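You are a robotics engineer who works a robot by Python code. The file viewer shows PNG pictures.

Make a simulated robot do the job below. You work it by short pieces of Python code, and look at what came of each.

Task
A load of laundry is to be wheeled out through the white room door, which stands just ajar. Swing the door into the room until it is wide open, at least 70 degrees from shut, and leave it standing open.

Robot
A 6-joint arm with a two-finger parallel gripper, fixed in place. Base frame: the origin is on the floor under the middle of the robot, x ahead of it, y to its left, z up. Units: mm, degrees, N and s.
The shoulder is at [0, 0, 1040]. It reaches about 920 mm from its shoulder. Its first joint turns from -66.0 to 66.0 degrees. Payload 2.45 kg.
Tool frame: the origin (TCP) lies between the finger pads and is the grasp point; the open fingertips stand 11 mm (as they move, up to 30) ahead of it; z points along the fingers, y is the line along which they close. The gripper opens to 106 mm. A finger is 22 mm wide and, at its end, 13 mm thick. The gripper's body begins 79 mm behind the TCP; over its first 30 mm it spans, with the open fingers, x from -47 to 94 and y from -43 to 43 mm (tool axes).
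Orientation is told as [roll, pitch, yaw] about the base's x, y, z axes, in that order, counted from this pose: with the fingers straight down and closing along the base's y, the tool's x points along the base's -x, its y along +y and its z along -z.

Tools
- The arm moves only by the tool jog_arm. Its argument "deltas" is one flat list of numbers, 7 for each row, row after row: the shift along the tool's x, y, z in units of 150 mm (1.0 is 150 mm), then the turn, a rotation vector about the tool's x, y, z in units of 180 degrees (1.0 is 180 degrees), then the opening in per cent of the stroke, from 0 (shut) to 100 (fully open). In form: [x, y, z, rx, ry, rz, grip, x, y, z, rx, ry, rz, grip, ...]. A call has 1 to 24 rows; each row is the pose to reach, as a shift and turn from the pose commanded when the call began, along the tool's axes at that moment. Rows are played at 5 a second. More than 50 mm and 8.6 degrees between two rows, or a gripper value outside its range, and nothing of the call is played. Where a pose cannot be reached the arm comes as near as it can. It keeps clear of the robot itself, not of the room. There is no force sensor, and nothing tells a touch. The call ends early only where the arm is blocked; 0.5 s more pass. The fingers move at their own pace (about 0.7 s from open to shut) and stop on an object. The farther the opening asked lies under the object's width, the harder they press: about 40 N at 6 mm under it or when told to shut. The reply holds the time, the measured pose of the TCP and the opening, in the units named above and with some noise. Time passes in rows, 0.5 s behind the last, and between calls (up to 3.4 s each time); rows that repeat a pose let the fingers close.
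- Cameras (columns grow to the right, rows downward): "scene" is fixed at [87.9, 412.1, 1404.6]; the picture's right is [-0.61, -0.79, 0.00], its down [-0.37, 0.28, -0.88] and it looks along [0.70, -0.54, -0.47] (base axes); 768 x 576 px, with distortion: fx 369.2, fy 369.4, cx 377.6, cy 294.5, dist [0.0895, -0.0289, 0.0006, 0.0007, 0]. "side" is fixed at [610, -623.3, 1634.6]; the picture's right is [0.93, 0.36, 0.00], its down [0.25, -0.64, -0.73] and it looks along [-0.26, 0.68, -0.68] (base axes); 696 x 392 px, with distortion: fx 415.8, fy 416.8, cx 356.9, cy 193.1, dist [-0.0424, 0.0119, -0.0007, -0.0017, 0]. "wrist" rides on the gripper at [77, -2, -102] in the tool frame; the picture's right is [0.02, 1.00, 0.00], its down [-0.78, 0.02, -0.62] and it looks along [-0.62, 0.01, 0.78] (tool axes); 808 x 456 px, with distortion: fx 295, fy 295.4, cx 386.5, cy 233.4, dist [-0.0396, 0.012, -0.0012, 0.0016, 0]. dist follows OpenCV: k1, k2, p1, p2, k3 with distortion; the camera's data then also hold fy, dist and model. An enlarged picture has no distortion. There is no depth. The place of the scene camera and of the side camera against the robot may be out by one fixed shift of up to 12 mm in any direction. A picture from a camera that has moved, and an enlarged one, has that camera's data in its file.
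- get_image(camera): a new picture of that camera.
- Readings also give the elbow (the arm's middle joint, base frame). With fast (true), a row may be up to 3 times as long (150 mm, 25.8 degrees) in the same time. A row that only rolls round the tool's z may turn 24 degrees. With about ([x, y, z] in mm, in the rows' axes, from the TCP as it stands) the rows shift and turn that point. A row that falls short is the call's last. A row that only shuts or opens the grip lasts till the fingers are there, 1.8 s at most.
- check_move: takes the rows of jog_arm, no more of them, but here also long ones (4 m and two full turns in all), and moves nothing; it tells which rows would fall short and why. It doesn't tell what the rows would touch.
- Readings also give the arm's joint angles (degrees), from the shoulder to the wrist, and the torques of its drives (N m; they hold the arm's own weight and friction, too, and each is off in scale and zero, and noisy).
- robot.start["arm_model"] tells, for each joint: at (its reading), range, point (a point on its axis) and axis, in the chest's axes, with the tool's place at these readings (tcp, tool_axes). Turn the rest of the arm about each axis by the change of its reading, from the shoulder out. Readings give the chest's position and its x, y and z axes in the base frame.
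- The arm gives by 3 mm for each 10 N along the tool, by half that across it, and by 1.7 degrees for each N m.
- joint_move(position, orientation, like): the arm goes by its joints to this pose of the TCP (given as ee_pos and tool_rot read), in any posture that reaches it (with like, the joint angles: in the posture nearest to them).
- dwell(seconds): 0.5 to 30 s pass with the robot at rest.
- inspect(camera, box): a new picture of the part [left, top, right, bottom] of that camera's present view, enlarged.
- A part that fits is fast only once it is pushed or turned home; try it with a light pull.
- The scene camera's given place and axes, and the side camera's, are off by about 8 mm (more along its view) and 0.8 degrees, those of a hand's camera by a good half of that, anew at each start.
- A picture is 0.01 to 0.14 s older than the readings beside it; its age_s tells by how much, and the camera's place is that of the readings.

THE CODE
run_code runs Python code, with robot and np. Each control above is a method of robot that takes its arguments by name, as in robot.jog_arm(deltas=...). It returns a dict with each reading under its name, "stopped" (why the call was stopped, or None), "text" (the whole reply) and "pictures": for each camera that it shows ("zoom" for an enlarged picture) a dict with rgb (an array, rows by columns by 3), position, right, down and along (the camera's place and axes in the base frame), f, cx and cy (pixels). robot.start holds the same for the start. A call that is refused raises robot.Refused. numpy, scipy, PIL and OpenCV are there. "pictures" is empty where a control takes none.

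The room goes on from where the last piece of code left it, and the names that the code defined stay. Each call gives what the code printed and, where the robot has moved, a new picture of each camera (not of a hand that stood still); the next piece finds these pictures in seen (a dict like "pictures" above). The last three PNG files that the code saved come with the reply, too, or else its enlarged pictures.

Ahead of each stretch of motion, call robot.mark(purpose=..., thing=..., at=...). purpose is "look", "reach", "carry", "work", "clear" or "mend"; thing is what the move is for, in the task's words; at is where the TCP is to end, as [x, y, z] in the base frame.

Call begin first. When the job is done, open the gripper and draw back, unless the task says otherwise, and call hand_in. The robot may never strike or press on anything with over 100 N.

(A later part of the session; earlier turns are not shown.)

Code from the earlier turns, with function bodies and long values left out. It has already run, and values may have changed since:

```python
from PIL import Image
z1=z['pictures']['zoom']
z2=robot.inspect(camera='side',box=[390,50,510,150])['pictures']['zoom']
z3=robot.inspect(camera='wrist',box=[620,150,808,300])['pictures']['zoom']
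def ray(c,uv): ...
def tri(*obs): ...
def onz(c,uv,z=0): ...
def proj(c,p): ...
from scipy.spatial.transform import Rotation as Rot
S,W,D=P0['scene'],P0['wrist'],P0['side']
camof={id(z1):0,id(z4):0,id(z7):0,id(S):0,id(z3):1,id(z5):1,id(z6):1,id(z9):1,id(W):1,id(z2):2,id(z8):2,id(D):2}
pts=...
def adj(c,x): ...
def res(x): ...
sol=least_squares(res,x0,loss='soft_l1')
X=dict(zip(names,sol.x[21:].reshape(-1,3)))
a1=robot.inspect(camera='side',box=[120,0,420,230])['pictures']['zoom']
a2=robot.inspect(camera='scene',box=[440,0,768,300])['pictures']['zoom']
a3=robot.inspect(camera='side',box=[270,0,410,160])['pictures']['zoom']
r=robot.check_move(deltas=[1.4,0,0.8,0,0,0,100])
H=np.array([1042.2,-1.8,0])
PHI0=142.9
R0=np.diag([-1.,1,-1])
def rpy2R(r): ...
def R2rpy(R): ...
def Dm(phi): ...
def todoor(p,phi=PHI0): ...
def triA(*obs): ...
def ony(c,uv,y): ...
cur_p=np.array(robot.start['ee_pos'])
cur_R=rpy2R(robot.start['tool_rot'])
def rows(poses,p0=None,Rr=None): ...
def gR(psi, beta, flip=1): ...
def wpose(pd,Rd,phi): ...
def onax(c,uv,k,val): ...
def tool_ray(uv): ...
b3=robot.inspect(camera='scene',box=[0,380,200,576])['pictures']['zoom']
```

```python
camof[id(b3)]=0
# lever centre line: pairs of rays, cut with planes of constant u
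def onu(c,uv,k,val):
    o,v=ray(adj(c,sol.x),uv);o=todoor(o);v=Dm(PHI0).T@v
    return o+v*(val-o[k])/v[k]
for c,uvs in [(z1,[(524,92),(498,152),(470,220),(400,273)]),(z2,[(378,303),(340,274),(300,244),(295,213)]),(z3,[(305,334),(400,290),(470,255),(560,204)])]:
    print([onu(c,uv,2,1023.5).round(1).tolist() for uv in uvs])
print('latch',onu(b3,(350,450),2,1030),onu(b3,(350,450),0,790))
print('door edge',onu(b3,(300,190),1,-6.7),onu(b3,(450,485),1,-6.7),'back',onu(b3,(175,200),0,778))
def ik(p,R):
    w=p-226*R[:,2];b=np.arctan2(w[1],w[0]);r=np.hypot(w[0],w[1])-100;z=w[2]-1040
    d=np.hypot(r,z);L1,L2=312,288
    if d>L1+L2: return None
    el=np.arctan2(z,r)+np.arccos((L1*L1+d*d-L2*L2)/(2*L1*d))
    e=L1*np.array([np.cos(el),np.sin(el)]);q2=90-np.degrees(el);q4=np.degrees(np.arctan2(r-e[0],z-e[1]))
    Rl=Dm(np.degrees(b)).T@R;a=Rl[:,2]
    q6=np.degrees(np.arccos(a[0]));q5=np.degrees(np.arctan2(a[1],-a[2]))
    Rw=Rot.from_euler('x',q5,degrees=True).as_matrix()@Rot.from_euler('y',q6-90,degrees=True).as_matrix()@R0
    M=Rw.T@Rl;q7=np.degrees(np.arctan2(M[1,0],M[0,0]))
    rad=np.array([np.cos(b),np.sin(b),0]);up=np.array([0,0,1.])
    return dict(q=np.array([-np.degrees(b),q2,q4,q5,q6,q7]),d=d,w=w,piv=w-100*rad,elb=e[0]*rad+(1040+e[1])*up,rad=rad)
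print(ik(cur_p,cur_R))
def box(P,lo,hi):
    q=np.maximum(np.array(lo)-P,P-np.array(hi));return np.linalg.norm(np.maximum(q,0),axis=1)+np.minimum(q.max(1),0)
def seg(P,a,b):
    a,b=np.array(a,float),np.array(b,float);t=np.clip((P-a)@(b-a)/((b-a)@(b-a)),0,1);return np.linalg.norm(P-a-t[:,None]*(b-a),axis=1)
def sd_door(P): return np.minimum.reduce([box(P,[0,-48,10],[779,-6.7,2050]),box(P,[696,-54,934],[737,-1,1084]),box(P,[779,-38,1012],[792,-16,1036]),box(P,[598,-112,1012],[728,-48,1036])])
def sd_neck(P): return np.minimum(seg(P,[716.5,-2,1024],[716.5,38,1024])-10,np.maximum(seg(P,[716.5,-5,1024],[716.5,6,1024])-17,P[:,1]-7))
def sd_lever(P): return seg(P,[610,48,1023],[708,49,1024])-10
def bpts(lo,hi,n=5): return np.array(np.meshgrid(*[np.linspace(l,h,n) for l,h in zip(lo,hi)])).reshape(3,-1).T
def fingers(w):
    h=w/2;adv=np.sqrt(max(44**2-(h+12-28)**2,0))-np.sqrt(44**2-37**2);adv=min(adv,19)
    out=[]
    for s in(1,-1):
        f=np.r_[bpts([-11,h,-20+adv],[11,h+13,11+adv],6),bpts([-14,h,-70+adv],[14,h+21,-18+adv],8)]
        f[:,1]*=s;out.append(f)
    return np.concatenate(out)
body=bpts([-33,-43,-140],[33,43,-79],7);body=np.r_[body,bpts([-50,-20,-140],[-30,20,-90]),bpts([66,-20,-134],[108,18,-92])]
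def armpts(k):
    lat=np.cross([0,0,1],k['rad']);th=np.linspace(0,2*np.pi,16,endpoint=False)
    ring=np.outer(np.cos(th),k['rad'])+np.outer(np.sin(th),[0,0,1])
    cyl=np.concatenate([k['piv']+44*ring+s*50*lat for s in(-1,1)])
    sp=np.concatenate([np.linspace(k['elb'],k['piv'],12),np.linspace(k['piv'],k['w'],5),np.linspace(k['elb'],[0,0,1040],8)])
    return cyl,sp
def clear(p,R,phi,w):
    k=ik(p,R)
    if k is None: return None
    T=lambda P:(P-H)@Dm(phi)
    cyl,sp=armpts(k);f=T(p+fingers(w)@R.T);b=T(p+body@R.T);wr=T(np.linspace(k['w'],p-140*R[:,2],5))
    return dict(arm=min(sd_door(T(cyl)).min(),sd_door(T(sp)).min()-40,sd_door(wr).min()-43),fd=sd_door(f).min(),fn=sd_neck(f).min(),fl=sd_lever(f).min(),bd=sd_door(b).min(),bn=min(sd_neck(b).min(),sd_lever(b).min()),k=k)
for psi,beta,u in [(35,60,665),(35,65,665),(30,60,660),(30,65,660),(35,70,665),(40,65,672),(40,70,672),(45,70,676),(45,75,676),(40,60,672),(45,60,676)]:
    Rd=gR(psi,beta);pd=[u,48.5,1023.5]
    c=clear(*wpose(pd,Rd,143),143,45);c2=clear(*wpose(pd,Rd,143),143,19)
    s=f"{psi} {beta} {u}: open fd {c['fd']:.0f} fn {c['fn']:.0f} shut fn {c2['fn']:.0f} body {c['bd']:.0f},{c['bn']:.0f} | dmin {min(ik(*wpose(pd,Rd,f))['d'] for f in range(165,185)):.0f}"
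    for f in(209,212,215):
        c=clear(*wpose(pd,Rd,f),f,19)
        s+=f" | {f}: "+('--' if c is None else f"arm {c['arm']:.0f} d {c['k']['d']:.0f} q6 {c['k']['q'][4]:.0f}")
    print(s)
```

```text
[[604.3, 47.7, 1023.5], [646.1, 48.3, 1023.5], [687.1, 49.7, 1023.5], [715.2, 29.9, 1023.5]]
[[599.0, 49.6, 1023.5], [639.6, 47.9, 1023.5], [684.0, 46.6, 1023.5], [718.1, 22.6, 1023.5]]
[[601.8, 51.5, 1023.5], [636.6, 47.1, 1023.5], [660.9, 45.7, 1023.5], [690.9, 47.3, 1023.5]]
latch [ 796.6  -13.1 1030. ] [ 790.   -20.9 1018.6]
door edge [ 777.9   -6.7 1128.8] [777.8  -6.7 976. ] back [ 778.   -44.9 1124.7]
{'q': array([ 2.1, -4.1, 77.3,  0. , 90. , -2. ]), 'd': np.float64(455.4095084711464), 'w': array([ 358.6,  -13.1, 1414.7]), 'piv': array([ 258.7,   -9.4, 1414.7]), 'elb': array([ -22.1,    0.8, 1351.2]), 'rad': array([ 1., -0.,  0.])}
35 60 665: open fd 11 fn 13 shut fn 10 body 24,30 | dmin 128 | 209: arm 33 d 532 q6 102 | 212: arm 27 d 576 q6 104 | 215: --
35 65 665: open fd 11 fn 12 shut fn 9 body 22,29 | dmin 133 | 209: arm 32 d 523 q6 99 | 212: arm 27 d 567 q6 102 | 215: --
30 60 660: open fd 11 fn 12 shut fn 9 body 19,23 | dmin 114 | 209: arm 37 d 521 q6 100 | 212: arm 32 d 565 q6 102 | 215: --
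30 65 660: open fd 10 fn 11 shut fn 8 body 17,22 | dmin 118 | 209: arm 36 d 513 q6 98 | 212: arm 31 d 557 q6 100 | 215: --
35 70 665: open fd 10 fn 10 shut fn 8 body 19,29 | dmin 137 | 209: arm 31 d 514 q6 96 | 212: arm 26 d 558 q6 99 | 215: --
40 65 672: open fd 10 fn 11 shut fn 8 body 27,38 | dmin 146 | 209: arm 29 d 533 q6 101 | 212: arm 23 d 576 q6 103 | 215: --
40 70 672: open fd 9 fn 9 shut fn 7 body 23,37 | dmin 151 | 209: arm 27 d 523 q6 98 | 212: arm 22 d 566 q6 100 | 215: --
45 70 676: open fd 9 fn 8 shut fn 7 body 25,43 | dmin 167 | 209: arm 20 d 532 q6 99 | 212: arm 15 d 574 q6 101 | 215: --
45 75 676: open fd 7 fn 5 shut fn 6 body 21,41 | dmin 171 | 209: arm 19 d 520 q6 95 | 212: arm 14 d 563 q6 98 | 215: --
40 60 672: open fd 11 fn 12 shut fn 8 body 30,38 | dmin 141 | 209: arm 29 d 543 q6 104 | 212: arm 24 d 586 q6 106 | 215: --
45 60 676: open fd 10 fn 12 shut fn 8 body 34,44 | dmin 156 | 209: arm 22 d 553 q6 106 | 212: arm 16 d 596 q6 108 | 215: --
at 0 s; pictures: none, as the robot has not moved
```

```python
from scipy.spatial.transform import Slerp
Rd=gR(35,67);aD=Rd[:,2];mD=np.array([0,np.cos(np.radians(67)),np.sin(np.radians(67))])
bar=np.array([661,48,1023.5]);pd=bar-8*aD
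dD=mD-aD;dD/=np.linalg.norm(dD)
pre=pd+62*dD
pg,Rg=wpose(pd,Rd,PHI0);pp,_=wpose(pre,Rd,PHI0)
print(pg,pp,R2rpy(Rg),np.degrees(Rot.from_matrix(cur_R.T@Rg).magnitude()))
def ease(n,ra=0.3,rb=0.3):
    t=(np.arange(n)+.5)/n;v=np.minimum(1,np.minimum(t/ra,(1-t)/rb));v=np.sin(v*np.pi/2);return np.cumsum(v)/v.sum()
ctrl=wpose(pre+np.array([25,70,65]),Rd,PHI0)[0]
tt=np.linspace(0,1,200)[:,None];B=(1-tt)**2*cur_p+2*tt*(1-tt)*ctrl+tt**2*pp
L=np.r_[0,np.cumsum(np.linalg.norm(np.diff(B,axis=0),axis=1))]
sl=Slerp([0,1],Rot.from_matrix([cur_R,Rg]))
app=[]
for s in ease(15,.25,.4):
    p=np.array([np.interp(s*L[-1],L,B[:,i]) for i in range(3)])
    app.append((p,sl(min(1,s)).as_matrix(),100-57*min(1,s/0.7)))
def show(ps,phis):
    last=None
    for (p,R,g),f in zip(ps,phis):
        c=clear(p,R,f,max(19,g*1.06))
        st='' if last is None else f"step {np.linalg.norm(p-last[0]):.0f} {np.degrees(Rot.from_matrix(last[1].T@R).magnitude()):.1f}"
        last=(p,R)
        print(round(f,1),p,{k:round(v) for k,v in c.items() if k!='k'},c['k']['q'].round(0),round(c['k']['d']),st)
show(app,[PHI0]*15)
print(robot.check_move(deltas=rows(app))['text'])
for lo,hi in[(143,165),(165,187),(187,214)]:
    ph=np.linspace(lo,hi,22);arc=[(*wpose(pd,Rd,f),43) for f in ph]
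    lead=[app[-1]] if lo==143 else [(*wpose(pd,Rd,lo-8),43)]
    print(robot.check_move(deltas=rows(lead+arc))['text'])
ph=np.arange(143,214,3.);show([(*wpose(pd,Rd,f),0) for f in ph],ph)
```

```text
[ 479.7  361.2 1027.7] [ 443.9  361.3 1078.3] [ 36.5 -48.9 -66.3] 74.67510013795433
142.9 [ 359.1   -5.8 1187.7] {'arm': 381, 'fd': 355, 'fn': 371, 'fl': 336, 'bd': 369, 'bn': 394} [ 1. -5. 77.  0. 89. -0.] 452 
142.9 [ 360.7   15.  1184.8] {'arm': 368, 'fd': 338, 'fn': 352, 'fl': 318, 'bd': 354, 'bn': 380} [-2. -7. 78. -0. 86.  6.] 444 step 21 3.8
142.9 [ 363.2   45.4 1180.2] {'arm': 348, 'fd': 314, 'fn': 324, 'fl': 291, 'bd': 332, 'bn': 359} [-8. -9. 79. -1. 81. 15.] 432 step 31 5.6
142.9 [ 366.4   80.3 1174.7] {'arm': 325, 'fd': 287, 'fn': 293, 'fl': 262, 'bd': 307, 'bn': 337} [-15. -11.  80.  -4.  77.  26.] 419 step 36 6.5
142.9 [ 370.2  115.3 1168.6] {'arm': 300, 'fd': 259, 'fn': 260, 'fl': 234, 'bd': 281, 'bn': 315} [-22. -12.  83.  -9.  73.  38.] 407 step 36 6.5
142.9 [ 374.5  150.1 1161.9] {'arm': 274, 'fd': 232, 'fn': 228, 'fl': 207, 'bd': 255, 'bn': 286} [-30. -11.  86. -15.  71.  51.] 398 step 36 6.5
142.9 [ 379.6  184.7 1154.5] {'arm': 247, 'fd': 205, 'fn': 197, 'fl': 178, 'bd': 229, 'bn': 255} [-37.  -9.  89. -22.  70.  63.] 391 step 36 6.5
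142.9 [ 385.6  218.9 1146.3] {'arm': 219, 'fd': 178, 'fn': 167, 'fl': 150, 'bd': 202, 'bn': 225} [-43.  -6.  93. -29.  70.  75.] 389 step 36 6.5
142.9 [ 392.7  252.6 1136.9] {'arm': 189, 'fd': 151, 'fn': 138, 'fl': 123, 'bd': 174, 'bn': 196} [-48.  -1.  98. -36.  72.  85.] 390 step 36 6.5
142.9 [ 401.4  285.1 1126. ] {'arm': 158, 'fd': 119, 'fn': 109, 'fl': 96, 'bd': 141, 'bn': 170} [-53.   5. 103. -42.  75.  94.] 397 step 35 6.4
142.9 [ 411.6  314.  1113.9] {'arm': 129, 'fd': 88, 'fn': 83, 'fl': 72, 'bd': 109, 'bn': 147} [-56.  12. 107. -48.  77. 101.] 407 step 33 6.0
142.9 [ 422.6  336.8 1101.3] {'arm': 104, 'fd': 62, 'fn': 64, 'fl': 53, 'bd': 82, 'bn': 128} [-57.  18. 110. -52.  79. 106.] 419 step 28 5.2
142.9 [ 433.2  351.8 1089.7] {'arm': 86, 'fd': 43, 'fn': 52, 'fl': 39, 'bd': 62, 'bn': 110} [-58.  23. 112. -55.  81. 110.] 429 step 22 4.0
142.9 [ 441.1  359.2 1081.4] {'arm': 75, 'fd': 31, 'fn': 46, 'fl': 32, 'bd': 49, 'bn': 98} [-58.  27. 114. -57.  81. 112.] 435 step 14 2.5
142.9 [ 443.9  361.3 1078.3] {'arm': 71, 'fd': 27, 'fn': 44, 'fl': 30, 'bd': 46, 'bn': 93} [-58.  28. 114. -58.  82. 112.] 437 step 5 0.8
every row is in reach
every row is in reach
every row is in reach
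every row is in reach
143.0 [ 479.1  360.2 1027.7] {'arm': 45, 'fd': 23, 'fn': 11, 'fl': -1, 'bd': 23, 'bn': 34} [-55.  35. 121. -57.  79. 110.] 439 
146.0 [ 460.9  330.2 1027.7] {'arm': 45, 'fd': 23, 'fn': 11, 'fl': -1, 'bd': 23, 'bn': 34} [-55.  28. 126. -57.  76. 108.] 396 step 35 3.0
149.0 [ 444.3  299.3 1027.7] {'arm': 45, 'fd': 23, 'fn': 11, 'fl': -1, 'bd': 23, 'bn': 34} [-54.  22. 129. -56.  72. 106.] 353 step 35 3.0
152.0 [ 429.4  267.6 1027.7] {'arm': 45, 'fd': 23, 'fn': 11, 'fl': -1, 'bd': 23, 'bn': 34} [-52.  15. 132. -55.  69. 103.] 312 step 35 3.0
155.0 [ 416.1  235.2 1027.7] {'arm': 45, 'fd': 23, 'fn': 11, 'fl': -1, 'bd': 23, 'bn': 34} [-50.   8. 134. -54.  64. 100.] 273 step 35 3.0
158.0 [ 404.6  202.1 1027.7] {'arm': 45, 'fd': 23, 'fn': 11, 'fl': -1, 'bd': 23, 'bn': 34} [-46.   1. 135. -52.  59.  96.] 236 step 35 3.0
161.0 [ 394.8  168.5 1027.7] {'arm': 45, 'fd': 23, 'fn': 11, 'fl': -1, 'bd': 23, 'bn': 34} [-42.  -6. 135. -49.  53.  90.] 203 step 35 3.0
164.0 [ 386.8  134.3 1027.7] {'arm': 45, 'fd': 23, 'fn': 11, 'fl': -1, 'bd': 23, 'bn': 34} [-35. -13. 133. -43.  46.  81.] 175 step 35 3.0
167.0 [ 380.6   99.9 1027.7] {'arm': 45, 'fd': 23, 'fn': 11, 'fl': -1, 'bd': 23, 'bn': 34} [-26. -21. 130. -33.  39.  67.] 154 step 35 3.0
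170.0 [ 376.1   65.1 1027.7] {'arm': 45, 'fd': 23, 'fn': 11, 'fl': -1, 'bd': 23, 'bn': 34} [-14. -27. 127. -14.  33.  44.] 140 step 35 3.0
173.0 [ 373.6   30.1 1027.7] {'arm': 45, 'fd': 23, 'fn': 11, 'fl': -1, 'bd': 23, 'bn': 34} [ -1. -29. 125.  12.  33.  13.] 136 step 35 3.0
176.0 [ 372.8   -4.9 1027.7] {'arm': 45, 'fd': 23, 'fn': 11, 'fl': -1, 'bd': 23, 'bn': 34} [ 13. -27. 126.  33.  39. -13.] 139 step 35 3.0
179.0 [ 373.9  -39.9 1027.7] {'arm': 45, 'fd': 23, 'fn': 11, 'fl': -1, 'bd': 23, 'bn': 34} [ 25. -22. 129.  45.  49. -30.] 151 step 35 3.0
182.0 [ 376.8  -74.9 1027.7] {'arm': 45, 'fd': 23, 'fn': 11, 'fl': -1, 'bd': 23, 'bn': 34} [ 34. -14. 133.  52.  58. -40.] 172 step 35 3.0
185.0 [ 381.5 -109.6 1027.7] {'arm': 45, 'fd': 23, 'fn': 11, 'fl': -1, 'bd': 23, 'bn': 34} [ 41.  -7. 135.  55.  66. -47.] 199 step 35 3.0
188.0 [ 388.1 -144.  1027.7] {'arm': 45, 'fd': 23, 'fn': 11, 'fl': -1, 'bd': 23, 'bn': 34} [ 46.   1. 135.  56.  73. -51.] 232 step 35 3.0
191.0 [ 396.4 -178.1 1027.7] {'arm': 45, 'fd': 23, 'fn': 11, 'fl': -1, 'bd': 23, 'bn': 34} [ 50.   8. 135.  57.  78. -55.] 268 step 35 3.0
194.0 [ 406.5 -211.6 1027.7] {'arm': 45, 'fd': 23, 'fn': 11, 'fl': -1, 'bd': 23, 'bn': 34} [ 52.  14. 133.  58.  83. -58.] 307 step 35 3.0
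197.0 [ 418.4 -244.6 1027.7] {'arm': 45, 'fd': 23, 'fn': 11, 'fl': -1, 'bd': 23, 'bn': 34} [ 54.  21. 130.  58.  87. -60.] 348 step 35 3.0
200.0 [ 431.9 -276.9 1027.7] {'arm': 45, 'fd': 23, 'fn': 11, 'fl': -1, 'bd': 23, 'bn': 34} [ 55.  27. 126.  58.  90. -63.] 391 step 35 3.0
203.0 [ 447.2 -308.5 1027.7] {'arm': 44, 'fd': 23, 'fn': 11, 'fl': -1, 'bd': 23, 'bn': 34} [ 55.  34. 122.  58.  93. -64.] 434 step 35 3.0
206.0 [ 464.  -339.2 1027.7] {'arm': 39, 'fd': 23, 'fn': 11, 'fl': -1, 'bd': 23, 'bn': 34} [ 56.  41. 116.  58.  96. -66.] 477 step 35 3.0
209.0 [ 482.5 -369.  1027.7] {'arm': 34, 'fd': 23, 'fn': 11, 'fl': -1, 'bd': 23, 'bn': 34} [ 56.  50. 109.  58.  98. -68.] 521 step 35 3.0
212.0 [ 502.5 -397.8 1027.7] {'arm': 29, 'fd': 23, 'fn': 11, 'fl': -1, 'bd': 23, 'bn': 34} [ 55.  60. 100.  57. 101. -69.] 565 step 35 3.0
at 0 s; pictures: scene, wrist, side
```

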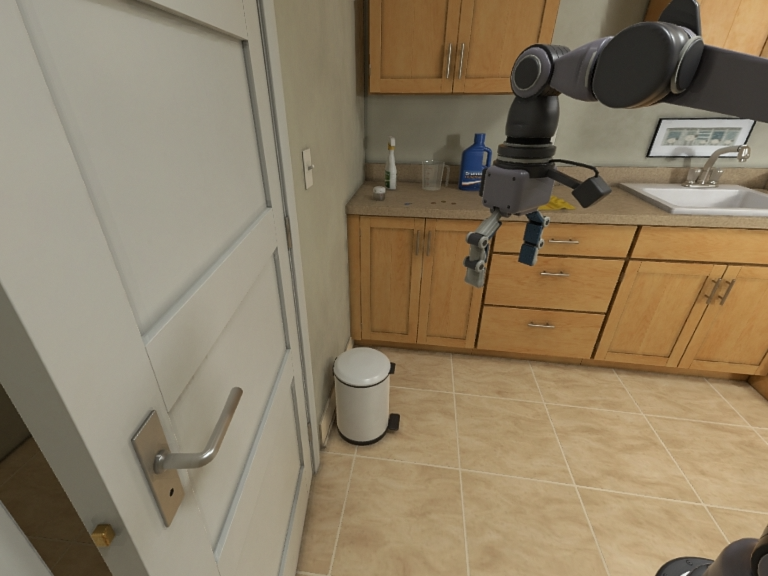

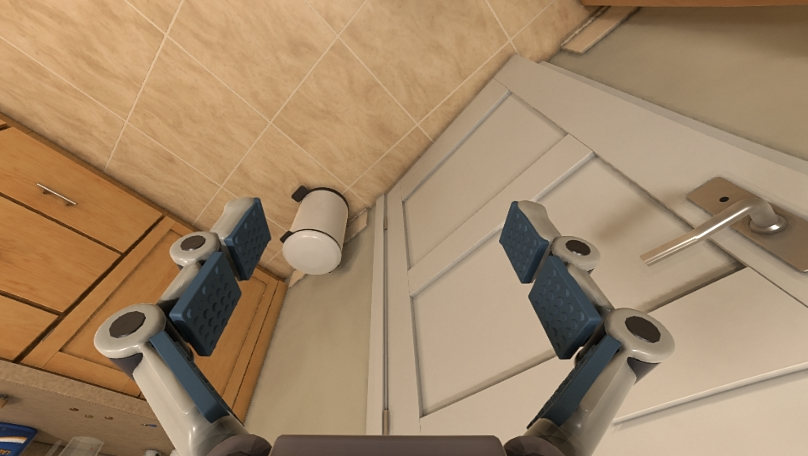

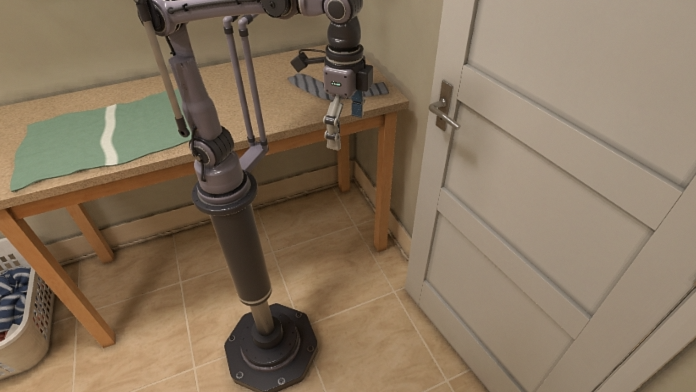

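```python
def go(ps):
    global cur_p,cur_R,last
    r=robot.jog_arm(deltas=rows(ps));last=r
    print(r['text'])
    cur_p,cur_R=ps[-1][0].copy(),ps[-1][1].copy()
    print('err',np.array(r['ee_pos'])-cur_p,np.degrees(Rot.from_matrix(rpy2R(r['tool_rot'])@cur_R.T).as_rotvec()))
    return r
robot.mark(purpose='reach',thing='handle of the white room door',at=[float(v) for v in pg])
r=go(app)
```

```text
clock: 3.4
ee_pos: [442.8, 361.2, 1078.9]
tool_rot: [36.4, -49.2, -66.1]
width: 45.5
joint angles: [-58.6, 27.6, 0.0, 114.3, -57.8, 81.8, 112.1]
joint torques: [-0.21, -16.11, -0.05, -8.43, -1.0, -0.15, 0.05]
elbow: [75.1, 123.2, 1315.2]
joints allow a turn about the tool's z of: [60.0, -280.0]
chest position: [-0.3, 0.4, 1039.8]
chest axes: [[1.0, 0.0, 0.0], [0.0, 1.0, 0.0], [0.0, 0.0, 1.0]]
err [-1.1 -0.1  0.6] [-0.3 -0.   0.1]
at 3 s; pictures: scene, wrist, side
```

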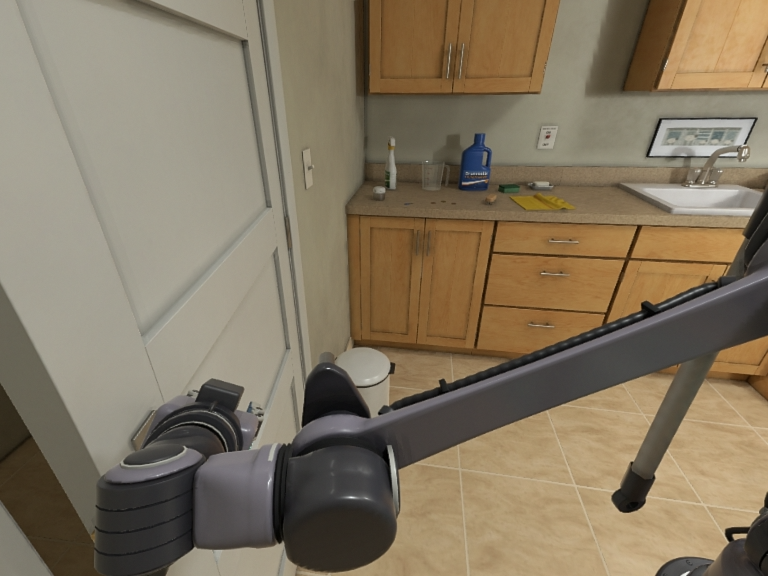

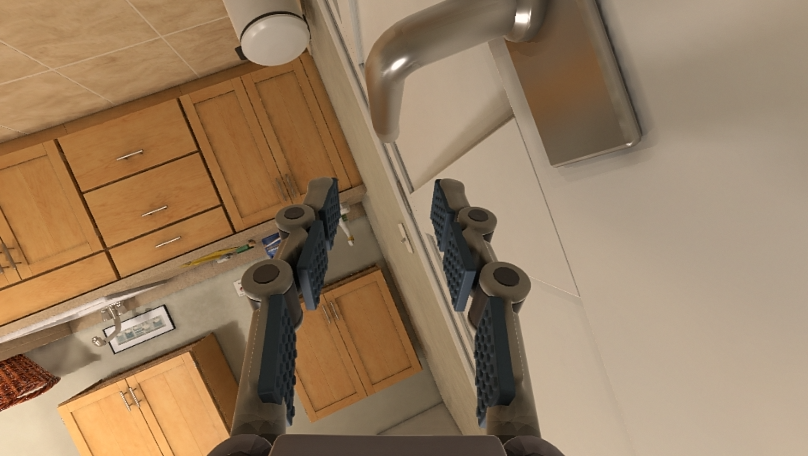

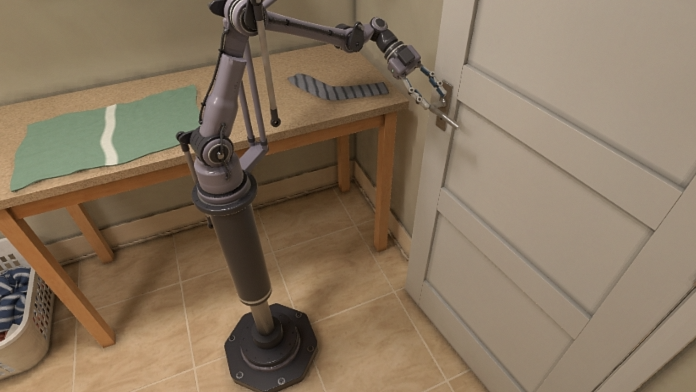

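```python
from PIL import ImageDraw
W1=seen['wrist'];S1=seen['scene'];D1=seen['side'];camof[id(S1)]=0;camof[id(D1)]=2
print('rod end',triA((S1,(628,497)),(D1,(275,122))))
def overlay(c,phi,name,sc=2):
    im=Image.fromarray(c['rgb']).resize((c['rgb'].shape[1]*sc,c['rgb'].shape[0]*sc));d=ImageDraw.Draw(im)
    lines=[([601,48,1023.5],[716,48,1023.5]),([716.5,48,1024],[716.5,0,1024]),([696.5,-2,1084],[736,-2,1084]),([736,-2,1084],[736,-2,934]),([696.5,-2,1084],[696.5,-2,934]),([778,-6.7,12],[778,-6.7,1500]),([778,-45,12],[778,-45,1500]),([0,0,200],[0,0,1800]),([673,-6.7,1054.5],[107,-6.7,1054.5]),([778,-6.7,12],[0,-6.7,12]),([673,-6.7,206.5],[107,-6.7,206.5]),([673,-6.7,624],[107,-6.7,624])]
    for a,b in lines:
        P=H+np.linspace(a,b,30)@Dm(phi).T;q=P-c['position'];z=q@c['along']
        P=P[(z>10)&(np.hypot(q@c['right'],q@c['down'])<1.7*z)]
        if len(P)>1: d.line([tuple(v) for v in (proj(c,P)+.5)*sc],fill=(255,0,0),width=1)
    im.save(name)
overlay(W1,PHI0,'o1.png')
print(tri((adj(z3,sol.x),(436,143)),(adj(z2,sol.x),(323,317)))[0])
for nm,uv in [('pth',(552,167)),('ptf',(641,143)),('tip',(386,133))]:
    print(nm,proj(W1,X[nm]),uv,todoor(tri((W1,uv),*[(adj(c,sol.x),u) for c,u in pts[nm]])[0]),todoor(X[nm]))
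```

```text
rod end (array([ 121.9,  100.2, 1079.9]), array([0., 0.]))
[488.  418.8 936.8]
pth [[546.7 177.5]] (552, 167) [ 696.8   -4.5 1082. ] [ 696.8   -2.2 1084. ]
ptf [[619.2 156.1]] (641, 143) [ 737.8   -5.7 1081.5] [ 736.1   -3.5 1082.8]
tip [[386.2 140.9]] (386, 133) [ 601.    46.1 1019.6] [ 600.7   47.7 1021.7]
at 3 s; pictures: o1.png
```

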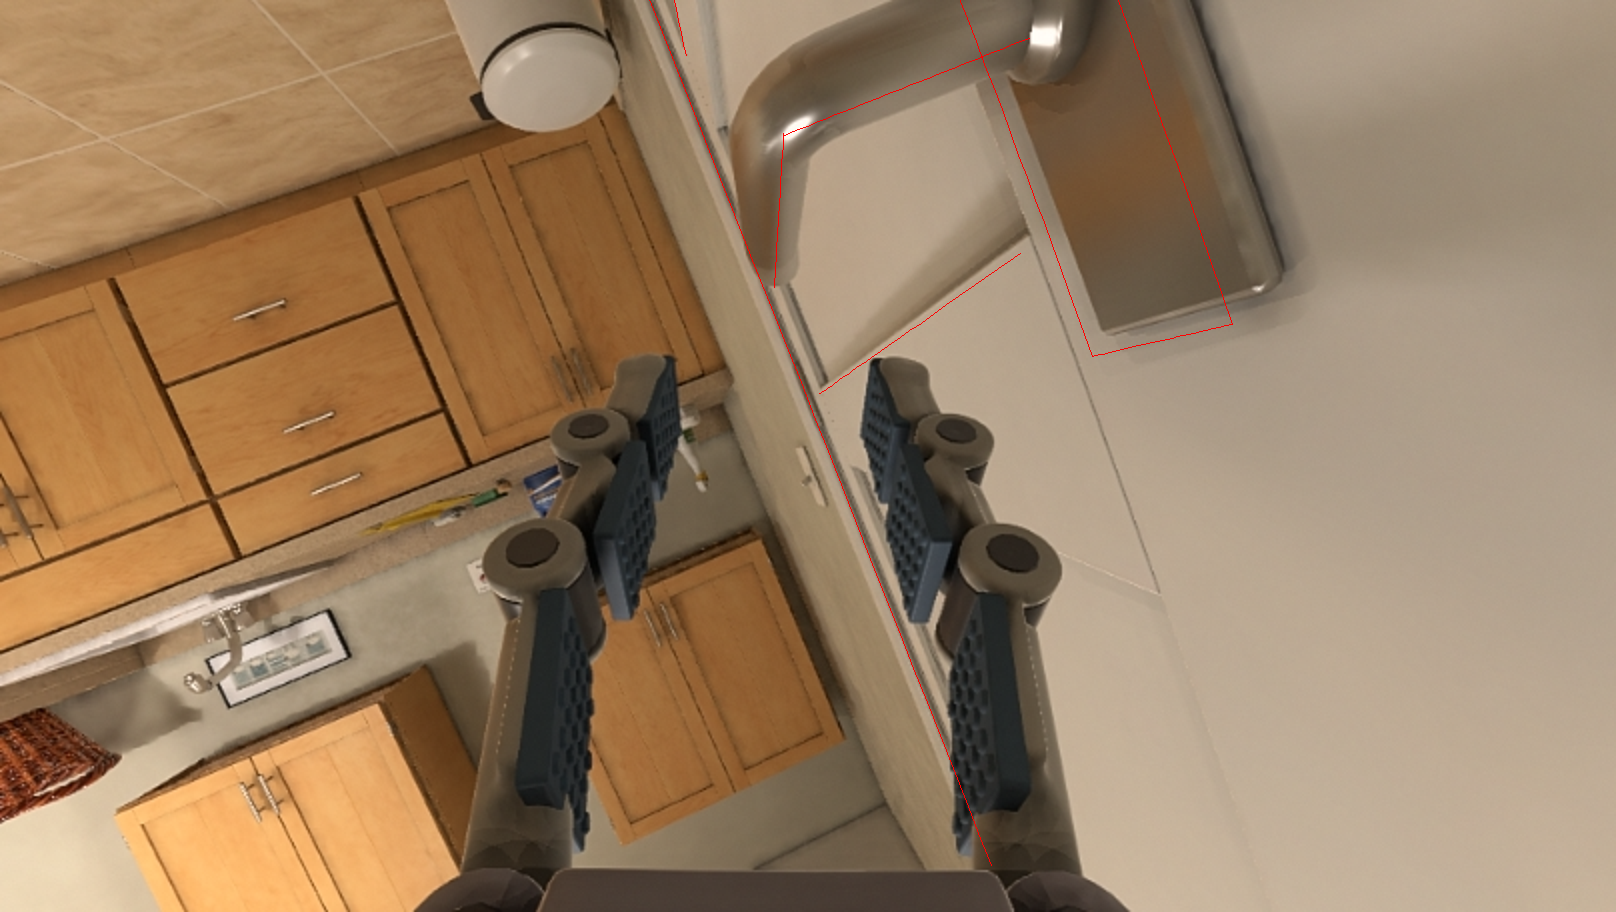

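```python
bar=np.array([661,47.3,1021.3]);pd=bar-8*aD
pg,Rg=wpose(pd,Rd,PHI0)
p0=cur_p.copy()
ps=[(p0+(pg-p0)*s,Rg,43) for s in ease(5,.4,.5)]+[(pg,Rg,0)]
robot.mark(purpose='reach',thing='handle of the white room door',at=[float(v) for v in pg])
r=go(ps)
c1=robot.inspect(camera='side',box=[380,50,500,150])['pictures']['zoom']
```

```text
clock: 5.4
ee_pos: [478.1, 361.7, 1025.6]
tool_rot: [36.5, -49.1, -65.9]
width: 16.1
joint angles: [-55.3, 35.5, 0.0, 121.4, -57.5, 78.9, 110.2]
joint torques: [0.72, -17.15, 0.02, -7.94, -0.97, -0.03, 0.11]
elbow: [103.1, 149.0, 1295.3]
joints allow a turn about the tool's z of: [60.0, -280.0]
chest position: [-0.3, 0.4, 1039.8]
chest axes: [[1.0, 0.0, 0.0], [0.0, 1.0, 0.0], [0.0, 0.0, 1.0]]
err [-2.1 -0.   0.1] [-0.1 -0.1  0.4]
at 5 s; pictures: scene, wrist, side, 051_zoom.png
```

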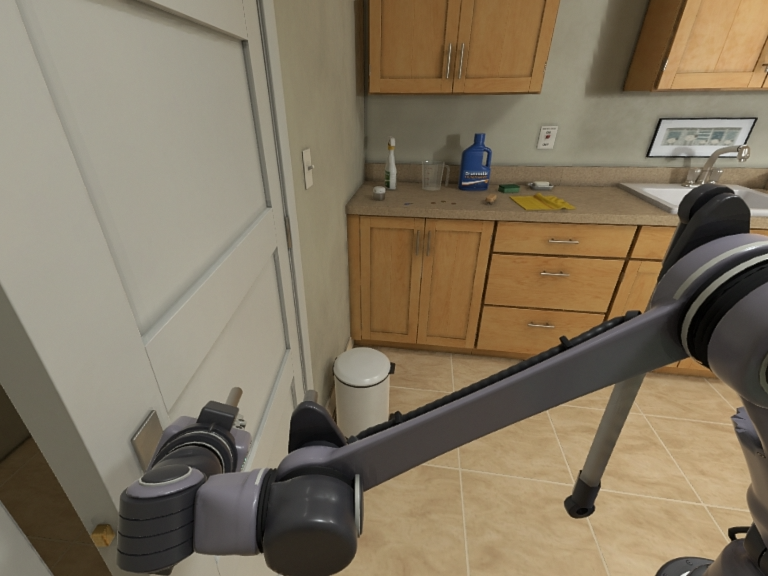

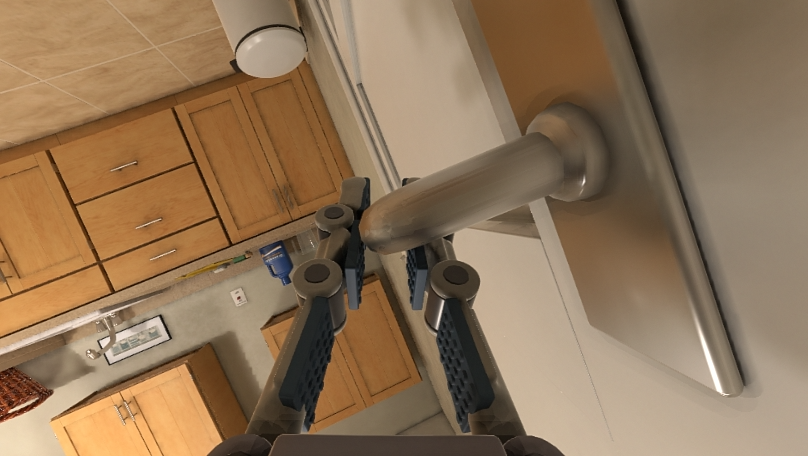

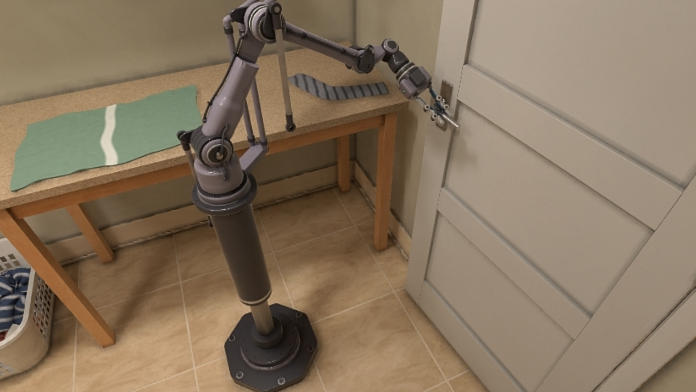

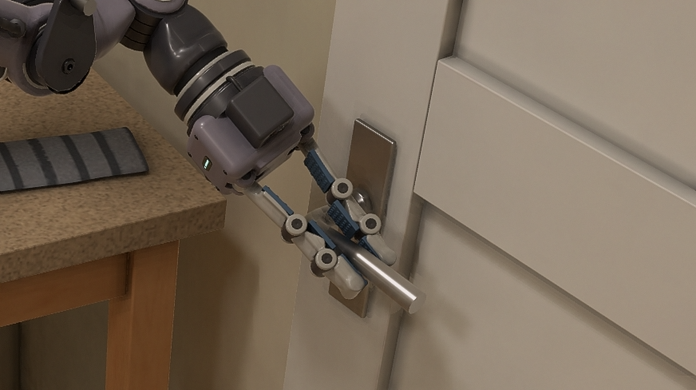

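```python
Wg=seen['wrist']
def arcphis(a,b,n,ra,rb):
    f=np.linspace(a,b,400);w=1+0.55*np.exp(-((f-172.5)/7)**2);c=np.r_[0,np.cumsum(w[1:])];c/=c[-1]
    return np.interp(ease(n,ra,rb),c,f)
ph=arcphis(PHI0,182,24,.22,.18);print(np.diff(np.r_[PHI0,ph]))
ps=[(*wpose(pd,Rd,f),0) for f in ph]
t=robot.check_move(deltas=rows(ps))['text'];print(t)
assert t.startswith('every row')
robot.mark(purpose='work',thing='white room door',at=[float(v) for v in wpose(pd,Rd,212)[0]])
r=go(ps)
```

```text
[0.3 1.  1.5 1.9 2.2 2.2 2.2 2.2 2.2 2.2 2.1 2.  1.8 1.7 1.5 1.5 1.4 1.5
 1.5 1.6 1.7 1.5 1.  0.4]
every row is in reach
clock: 10.6
ee_pos: [377.8, -73.6, 1024.4]
tool_rot: [36.9, -48.9, -26.7]
width: 15.4
joint angles: [34.5, -13.2, 0.0, 133.9, 52.2, 59.0, -40.5]
joint torques: [0.19, -4.45, 0.03, -9.7, 1.73, -1.75, 0.34]
elbow: [-59.7, 40.5, 1342.9]
joints allow a turn about the tool's z of: [210.0, -130.0]
chest position: [-0.3, 0.4, 1039.8]
chest axes: [[1.0, 0.0, 0.0], [0.0, 1.0, 0.0], [0.0, 0.0, 1.0]]
err [ 1.   0.6 -1.1] [ 0.3 -0.1  0.8]
at 11 s; pictures: scene, wrist, side
```

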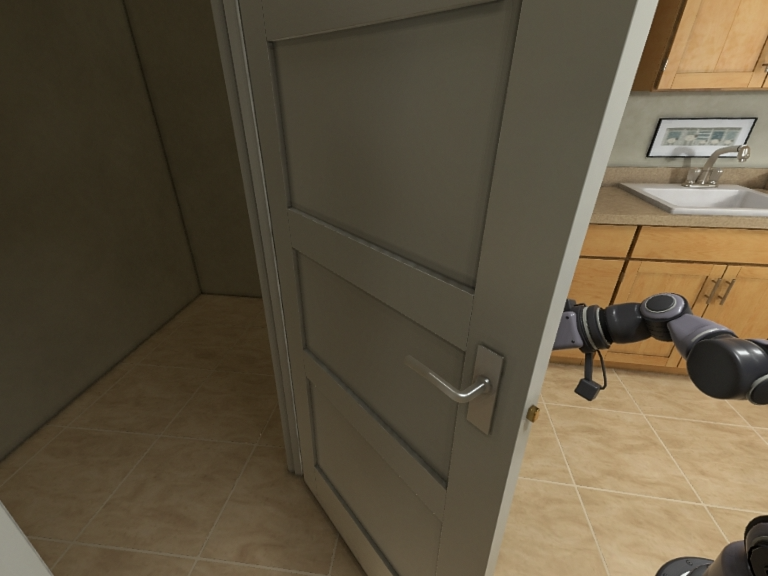

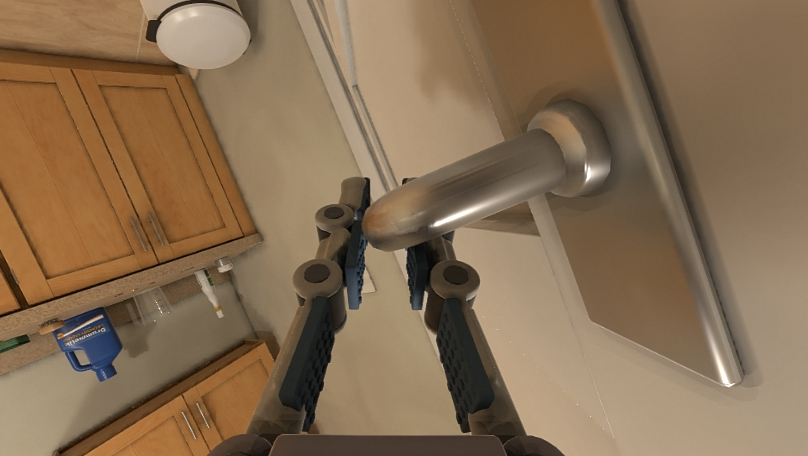

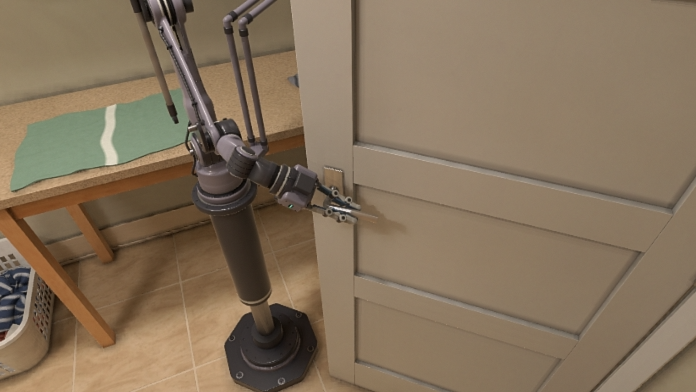

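```python
S2=seen['scene'];D2=seen['side'];camof[id(S2)]=0;camof[id(D2)]=2
def ov_arm(c,p,R,box_,sc=3):
    c2=adj(c,sol.x);k=ik(p,R);cyl,sp=armpts(k)
    im=Image.fromarray(c['rgb']).resize((c['rgb'].shape[1]*sc,c['rgb'].shape[0]*sc),Image.BICUBIC);d=ImageDraw.Draw(im)
    for part,col in((cyl[:16],(0,255,0)),(cyl[16:],(255,0,0))):
        q=(proj(c2,np.r_[part,part[:1]])+.5)*sc;d.line([tuple(v) for v in q],fill=col)
    q=(proj(c2,np.array([k['elb'],k['piv'],k['w'],p]))+.5)*sc;d.line([tuple(v) for v in q],fill=(255,255,0))
    return im.crop([v*sc for v in box_])
ims=[ov_arm(S1,np.array([442.8,361.2,1078.9]),Rg,[200,340,460,576]),ov_arm(S,np.array(robot.start['ee_pos']),R0,[490,0,750,236])]
o=Image.new('RGB',(1560,708));o.paste(ims[0],(0,0));o.paste(ims[1],(780,0));o.save('o1.png')
overlay(adj(D2,sol.x),182,'o2.png');overlay(adj(S2,sol.x),182,'o3.png')
```

```text
at 11 s; pictures: o1.png, o2.png, o3.png
```

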